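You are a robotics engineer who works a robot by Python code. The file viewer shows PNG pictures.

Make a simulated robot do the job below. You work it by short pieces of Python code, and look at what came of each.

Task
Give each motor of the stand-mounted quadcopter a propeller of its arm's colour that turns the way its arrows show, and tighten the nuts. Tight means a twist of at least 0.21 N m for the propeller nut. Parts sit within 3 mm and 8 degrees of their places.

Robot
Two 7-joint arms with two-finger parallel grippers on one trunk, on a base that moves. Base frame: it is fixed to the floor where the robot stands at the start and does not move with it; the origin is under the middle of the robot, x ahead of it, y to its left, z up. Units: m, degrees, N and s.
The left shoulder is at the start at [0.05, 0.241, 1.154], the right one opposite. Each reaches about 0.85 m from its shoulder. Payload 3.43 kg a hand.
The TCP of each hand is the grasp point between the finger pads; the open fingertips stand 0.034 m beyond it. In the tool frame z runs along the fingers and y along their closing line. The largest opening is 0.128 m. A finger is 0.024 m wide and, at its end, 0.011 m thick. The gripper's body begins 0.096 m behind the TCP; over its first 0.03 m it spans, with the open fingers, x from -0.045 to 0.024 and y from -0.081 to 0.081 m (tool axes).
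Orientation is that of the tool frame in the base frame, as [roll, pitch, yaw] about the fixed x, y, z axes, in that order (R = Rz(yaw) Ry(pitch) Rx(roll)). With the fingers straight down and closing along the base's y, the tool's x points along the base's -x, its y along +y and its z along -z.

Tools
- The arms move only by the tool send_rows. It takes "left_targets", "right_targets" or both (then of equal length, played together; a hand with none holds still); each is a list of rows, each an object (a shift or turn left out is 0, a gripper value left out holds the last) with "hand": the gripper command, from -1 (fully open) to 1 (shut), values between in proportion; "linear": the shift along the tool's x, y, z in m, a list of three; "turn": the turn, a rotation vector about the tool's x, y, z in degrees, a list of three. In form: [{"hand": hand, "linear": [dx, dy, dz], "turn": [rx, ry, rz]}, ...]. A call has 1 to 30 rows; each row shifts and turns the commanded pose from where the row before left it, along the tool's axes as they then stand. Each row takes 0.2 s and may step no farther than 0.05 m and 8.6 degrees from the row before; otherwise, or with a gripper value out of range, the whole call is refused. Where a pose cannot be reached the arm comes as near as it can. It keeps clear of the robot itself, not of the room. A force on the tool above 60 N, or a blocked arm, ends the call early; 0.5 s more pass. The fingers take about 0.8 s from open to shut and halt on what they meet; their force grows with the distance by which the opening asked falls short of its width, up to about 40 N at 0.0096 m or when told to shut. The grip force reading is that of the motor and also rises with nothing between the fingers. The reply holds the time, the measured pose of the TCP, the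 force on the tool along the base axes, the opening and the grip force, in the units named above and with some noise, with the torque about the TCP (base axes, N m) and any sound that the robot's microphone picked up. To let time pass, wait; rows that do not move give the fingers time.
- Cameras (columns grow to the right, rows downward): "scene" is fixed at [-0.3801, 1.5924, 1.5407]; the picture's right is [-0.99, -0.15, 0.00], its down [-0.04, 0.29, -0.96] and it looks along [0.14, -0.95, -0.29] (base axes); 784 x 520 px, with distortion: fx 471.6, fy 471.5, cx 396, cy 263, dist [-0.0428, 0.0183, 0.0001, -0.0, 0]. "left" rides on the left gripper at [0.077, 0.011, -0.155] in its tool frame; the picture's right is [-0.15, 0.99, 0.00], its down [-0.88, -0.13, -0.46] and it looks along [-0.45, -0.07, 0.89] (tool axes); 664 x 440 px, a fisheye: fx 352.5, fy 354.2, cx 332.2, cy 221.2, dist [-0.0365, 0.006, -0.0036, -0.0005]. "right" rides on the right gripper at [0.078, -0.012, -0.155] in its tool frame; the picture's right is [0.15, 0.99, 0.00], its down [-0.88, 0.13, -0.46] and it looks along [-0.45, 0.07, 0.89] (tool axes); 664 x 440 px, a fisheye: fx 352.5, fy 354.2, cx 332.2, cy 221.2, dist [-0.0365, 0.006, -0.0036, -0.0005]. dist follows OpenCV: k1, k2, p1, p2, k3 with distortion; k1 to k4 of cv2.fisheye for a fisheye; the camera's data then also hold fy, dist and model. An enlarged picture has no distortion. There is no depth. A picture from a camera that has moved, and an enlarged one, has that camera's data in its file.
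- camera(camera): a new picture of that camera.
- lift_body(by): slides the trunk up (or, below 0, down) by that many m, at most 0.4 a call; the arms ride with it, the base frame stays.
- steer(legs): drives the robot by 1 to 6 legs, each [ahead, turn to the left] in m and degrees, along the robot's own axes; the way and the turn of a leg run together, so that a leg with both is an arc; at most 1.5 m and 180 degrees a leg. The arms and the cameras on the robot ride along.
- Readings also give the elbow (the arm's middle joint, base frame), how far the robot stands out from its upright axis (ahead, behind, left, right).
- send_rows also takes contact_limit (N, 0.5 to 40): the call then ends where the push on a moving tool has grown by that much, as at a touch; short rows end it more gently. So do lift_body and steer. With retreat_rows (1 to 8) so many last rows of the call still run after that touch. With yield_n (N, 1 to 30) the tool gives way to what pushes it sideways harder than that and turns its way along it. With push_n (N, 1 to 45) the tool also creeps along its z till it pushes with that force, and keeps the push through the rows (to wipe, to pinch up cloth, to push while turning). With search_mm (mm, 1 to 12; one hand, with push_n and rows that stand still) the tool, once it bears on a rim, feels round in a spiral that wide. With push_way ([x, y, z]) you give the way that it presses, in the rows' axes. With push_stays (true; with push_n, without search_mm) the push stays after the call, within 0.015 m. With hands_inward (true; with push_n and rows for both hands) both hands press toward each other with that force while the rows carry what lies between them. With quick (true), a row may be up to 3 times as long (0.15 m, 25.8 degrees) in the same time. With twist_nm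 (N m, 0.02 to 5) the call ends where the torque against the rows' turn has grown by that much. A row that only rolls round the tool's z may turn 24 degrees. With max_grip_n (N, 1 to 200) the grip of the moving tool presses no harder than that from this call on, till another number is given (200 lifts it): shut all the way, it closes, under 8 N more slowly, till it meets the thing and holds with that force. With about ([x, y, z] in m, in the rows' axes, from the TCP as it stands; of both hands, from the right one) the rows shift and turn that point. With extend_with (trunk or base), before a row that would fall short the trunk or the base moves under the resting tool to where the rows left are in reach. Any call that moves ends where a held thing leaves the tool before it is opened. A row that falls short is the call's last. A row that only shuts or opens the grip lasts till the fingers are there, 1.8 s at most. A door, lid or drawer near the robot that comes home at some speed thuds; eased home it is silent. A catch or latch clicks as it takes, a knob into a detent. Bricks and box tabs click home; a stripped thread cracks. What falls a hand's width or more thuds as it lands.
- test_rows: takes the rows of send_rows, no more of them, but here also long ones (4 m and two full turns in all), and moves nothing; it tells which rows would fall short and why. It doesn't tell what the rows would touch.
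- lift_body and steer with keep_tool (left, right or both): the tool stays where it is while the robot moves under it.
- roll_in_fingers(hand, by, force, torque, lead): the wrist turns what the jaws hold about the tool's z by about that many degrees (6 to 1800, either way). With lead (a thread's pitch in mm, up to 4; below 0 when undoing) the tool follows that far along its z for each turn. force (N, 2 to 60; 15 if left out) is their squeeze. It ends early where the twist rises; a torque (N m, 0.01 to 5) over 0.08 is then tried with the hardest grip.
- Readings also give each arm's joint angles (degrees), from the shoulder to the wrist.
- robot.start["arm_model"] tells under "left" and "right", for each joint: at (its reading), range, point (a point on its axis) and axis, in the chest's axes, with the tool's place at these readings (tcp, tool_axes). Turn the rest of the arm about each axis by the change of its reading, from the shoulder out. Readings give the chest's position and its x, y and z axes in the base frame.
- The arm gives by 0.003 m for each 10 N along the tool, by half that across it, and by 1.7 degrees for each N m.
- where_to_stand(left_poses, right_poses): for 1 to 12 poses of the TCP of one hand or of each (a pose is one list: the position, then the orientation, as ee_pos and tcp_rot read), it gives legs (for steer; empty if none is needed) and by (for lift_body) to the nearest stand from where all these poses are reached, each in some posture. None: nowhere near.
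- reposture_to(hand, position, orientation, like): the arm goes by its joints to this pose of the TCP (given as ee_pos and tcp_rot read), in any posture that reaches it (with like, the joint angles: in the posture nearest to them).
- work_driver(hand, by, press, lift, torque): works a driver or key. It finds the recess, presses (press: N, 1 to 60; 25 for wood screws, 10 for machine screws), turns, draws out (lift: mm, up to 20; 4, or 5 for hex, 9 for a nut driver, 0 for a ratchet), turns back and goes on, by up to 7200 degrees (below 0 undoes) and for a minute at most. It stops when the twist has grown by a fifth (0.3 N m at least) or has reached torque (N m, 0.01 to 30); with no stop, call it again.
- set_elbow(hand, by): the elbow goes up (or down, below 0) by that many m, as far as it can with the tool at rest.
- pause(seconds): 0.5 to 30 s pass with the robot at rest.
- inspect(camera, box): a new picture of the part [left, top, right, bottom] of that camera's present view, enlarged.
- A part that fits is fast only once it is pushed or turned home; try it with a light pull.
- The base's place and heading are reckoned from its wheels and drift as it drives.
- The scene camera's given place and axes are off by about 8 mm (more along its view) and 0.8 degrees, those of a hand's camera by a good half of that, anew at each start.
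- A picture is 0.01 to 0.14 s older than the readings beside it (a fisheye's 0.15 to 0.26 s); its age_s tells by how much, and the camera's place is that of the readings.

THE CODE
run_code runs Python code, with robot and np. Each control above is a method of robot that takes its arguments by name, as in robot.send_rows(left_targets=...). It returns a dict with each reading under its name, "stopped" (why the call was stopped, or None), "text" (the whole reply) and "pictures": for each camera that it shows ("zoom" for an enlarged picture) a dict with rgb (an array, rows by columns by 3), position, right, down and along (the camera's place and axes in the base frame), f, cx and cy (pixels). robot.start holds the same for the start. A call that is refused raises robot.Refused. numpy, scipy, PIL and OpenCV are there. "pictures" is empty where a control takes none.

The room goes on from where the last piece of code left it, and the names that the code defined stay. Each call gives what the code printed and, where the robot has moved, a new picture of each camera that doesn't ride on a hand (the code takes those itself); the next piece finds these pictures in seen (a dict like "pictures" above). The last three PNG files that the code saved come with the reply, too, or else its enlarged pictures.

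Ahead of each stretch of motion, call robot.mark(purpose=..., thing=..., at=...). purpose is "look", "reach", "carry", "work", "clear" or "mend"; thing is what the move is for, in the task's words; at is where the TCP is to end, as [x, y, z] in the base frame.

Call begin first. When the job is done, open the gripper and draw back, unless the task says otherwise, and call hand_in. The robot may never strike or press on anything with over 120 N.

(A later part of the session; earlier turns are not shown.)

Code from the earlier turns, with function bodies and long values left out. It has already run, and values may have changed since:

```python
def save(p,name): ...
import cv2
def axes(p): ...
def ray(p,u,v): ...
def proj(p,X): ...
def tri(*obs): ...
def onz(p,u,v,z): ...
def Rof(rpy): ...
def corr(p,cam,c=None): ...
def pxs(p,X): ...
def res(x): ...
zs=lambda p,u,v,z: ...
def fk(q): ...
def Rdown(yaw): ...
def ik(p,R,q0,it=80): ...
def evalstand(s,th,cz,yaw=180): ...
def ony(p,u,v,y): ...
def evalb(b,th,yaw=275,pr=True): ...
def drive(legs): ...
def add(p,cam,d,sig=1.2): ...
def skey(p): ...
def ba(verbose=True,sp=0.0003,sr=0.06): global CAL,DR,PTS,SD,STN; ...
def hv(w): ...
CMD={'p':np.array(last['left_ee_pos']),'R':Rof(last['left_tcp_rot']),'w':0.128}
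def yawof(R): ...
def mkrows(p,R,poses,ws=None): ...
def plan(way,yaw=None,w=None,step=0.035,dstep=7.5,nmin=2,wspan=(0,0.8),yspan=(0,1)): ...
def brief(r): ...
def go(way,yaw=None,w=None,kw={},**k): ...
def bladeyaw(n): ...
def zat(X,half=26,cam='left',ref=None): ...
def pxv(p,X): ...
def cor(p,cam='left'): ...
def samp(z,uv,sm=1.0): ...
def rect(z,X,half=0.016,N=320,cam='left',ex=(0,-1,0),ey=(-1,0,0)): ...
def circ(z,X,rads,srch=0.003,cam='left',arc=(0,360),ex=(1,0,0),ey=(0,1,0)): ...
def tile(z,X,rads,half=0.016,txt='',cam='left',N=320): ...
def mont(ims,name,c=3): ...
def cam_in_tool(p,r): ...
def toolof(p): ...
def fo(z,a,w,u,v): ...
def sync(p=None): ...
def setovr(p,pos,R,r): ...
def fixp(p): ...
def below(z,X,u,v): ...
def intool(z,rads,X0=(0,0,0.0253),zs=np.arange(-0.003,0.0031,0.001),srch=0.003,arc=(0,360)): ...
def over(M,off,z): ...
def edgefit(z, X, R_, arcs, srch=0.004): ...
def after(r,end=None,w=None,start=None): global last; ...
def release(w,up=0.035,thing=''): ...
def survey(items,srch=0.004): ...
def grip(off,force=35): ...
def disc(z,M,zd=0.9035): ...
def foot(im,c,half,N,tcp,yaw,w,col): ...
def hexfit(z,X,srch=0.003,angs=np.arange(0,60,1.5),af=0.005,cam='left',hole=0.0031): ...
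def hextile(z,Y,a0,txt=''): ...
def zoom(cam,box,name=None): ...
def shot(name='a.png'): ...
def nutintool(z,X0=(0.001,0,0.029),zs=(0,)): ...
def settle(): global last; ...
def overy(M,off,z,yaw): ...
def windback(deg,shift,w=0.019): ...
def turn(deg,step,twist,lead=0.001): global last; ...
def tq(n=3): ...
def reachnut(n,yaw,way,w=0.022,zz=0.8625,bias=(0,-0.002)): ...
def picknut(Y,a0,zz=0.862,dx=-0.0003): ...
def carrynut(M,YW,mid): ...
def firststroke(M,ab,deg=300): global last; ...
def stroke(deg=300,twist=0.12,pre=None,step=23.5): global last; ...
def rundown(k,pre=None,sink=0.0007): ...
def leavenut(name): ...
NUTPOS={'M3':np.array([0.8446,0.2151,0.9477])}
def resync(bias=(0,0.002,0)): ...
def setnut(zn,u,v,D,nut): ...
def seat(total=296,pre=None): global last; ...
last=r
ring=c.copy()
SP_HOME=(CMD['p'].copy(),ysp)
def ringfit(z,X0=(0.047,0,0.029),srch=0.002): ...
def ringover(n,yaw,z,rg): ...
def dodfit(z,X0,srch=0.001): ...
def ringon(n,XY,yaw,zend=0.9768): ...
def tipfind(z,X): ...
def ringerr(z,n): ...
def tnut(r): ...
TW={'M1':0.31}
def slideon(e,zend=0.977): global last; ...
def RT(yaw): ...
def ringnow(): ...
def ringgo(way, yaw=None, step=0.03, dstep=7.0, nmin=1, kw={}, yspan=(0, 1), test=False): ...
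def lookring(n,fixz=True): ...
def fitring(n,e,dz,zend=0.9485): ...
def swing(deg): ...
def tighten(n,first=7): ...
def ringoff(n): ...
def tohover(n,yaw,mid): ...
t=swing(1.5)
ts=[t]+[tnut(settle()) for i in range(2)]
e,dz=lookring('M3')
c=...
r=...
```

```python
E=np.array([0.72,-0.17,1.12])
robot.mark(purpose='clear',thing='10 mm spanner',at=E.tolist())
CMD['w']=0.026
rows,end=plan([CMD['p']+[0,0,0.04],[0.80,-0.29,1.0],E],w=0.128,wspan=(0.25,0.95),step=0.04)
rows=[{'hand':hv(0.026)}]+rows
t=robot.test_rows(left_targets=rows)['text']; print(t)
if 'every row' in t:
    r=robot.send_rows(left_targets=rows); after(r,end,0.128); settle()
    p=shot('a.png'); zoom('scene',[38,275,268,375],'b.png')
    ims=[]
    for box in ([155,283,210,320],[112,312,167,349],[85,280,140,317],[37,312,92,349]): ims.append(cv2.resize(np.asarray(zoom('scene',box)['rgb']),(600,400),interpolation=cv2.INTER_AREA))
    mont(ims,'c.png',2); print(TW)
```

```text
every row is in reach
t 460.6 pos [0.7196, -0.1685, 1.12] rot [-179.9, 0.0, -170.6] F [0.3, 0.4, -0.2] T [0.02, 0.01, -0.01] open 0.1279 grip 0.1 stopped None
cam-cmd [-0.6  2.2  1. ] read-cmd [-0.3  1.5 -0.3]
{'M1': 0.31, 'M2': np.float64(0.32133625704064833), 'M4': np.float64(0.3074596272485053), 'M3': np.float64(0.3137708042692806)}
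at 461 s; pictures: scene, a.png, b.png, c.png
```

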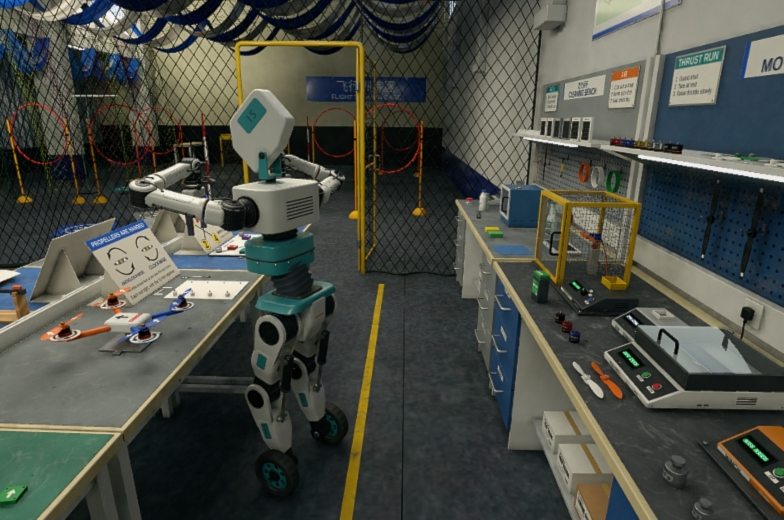

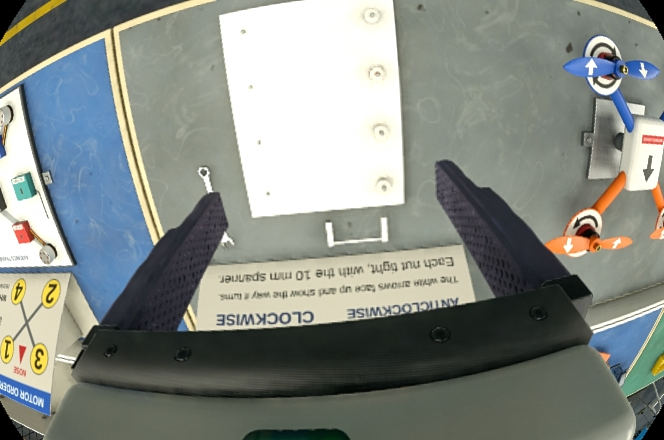

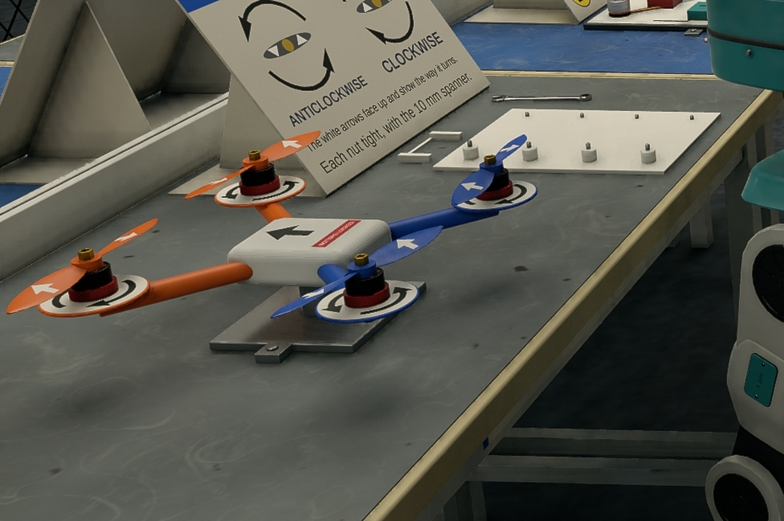

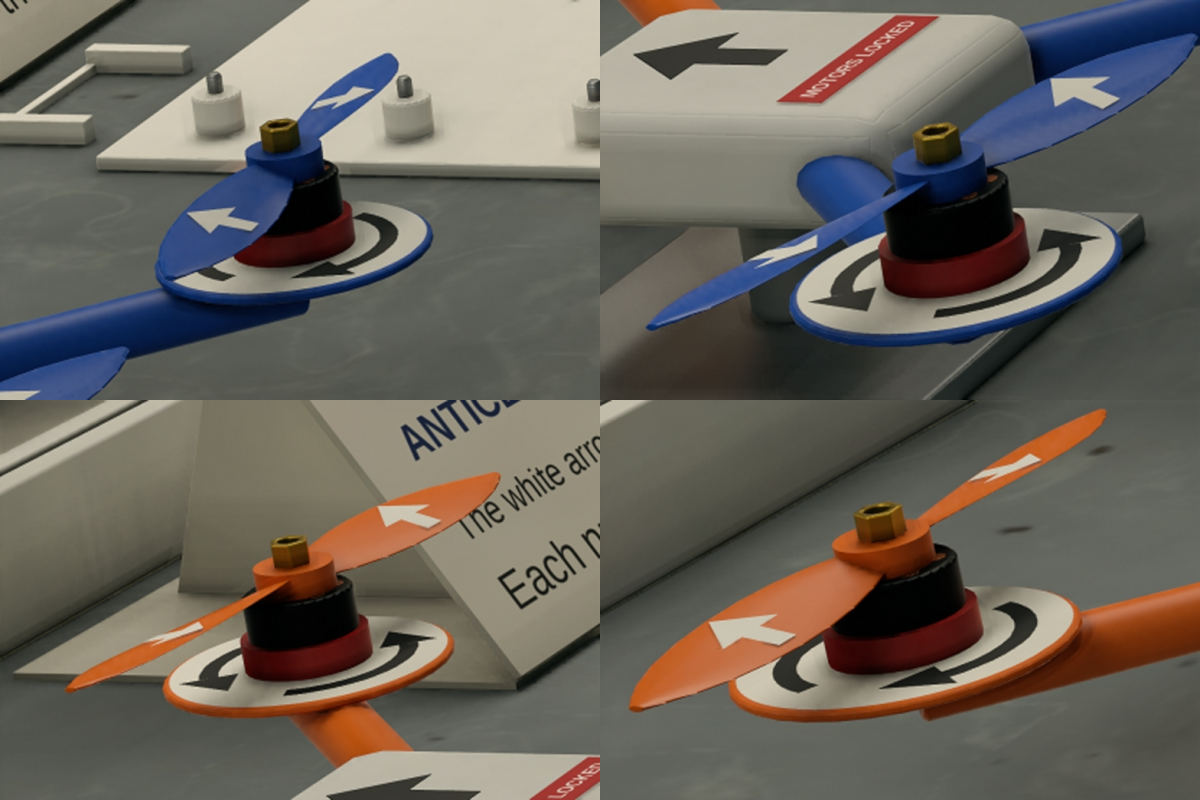

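Request:
hand_in()

```text
Handed in.
```

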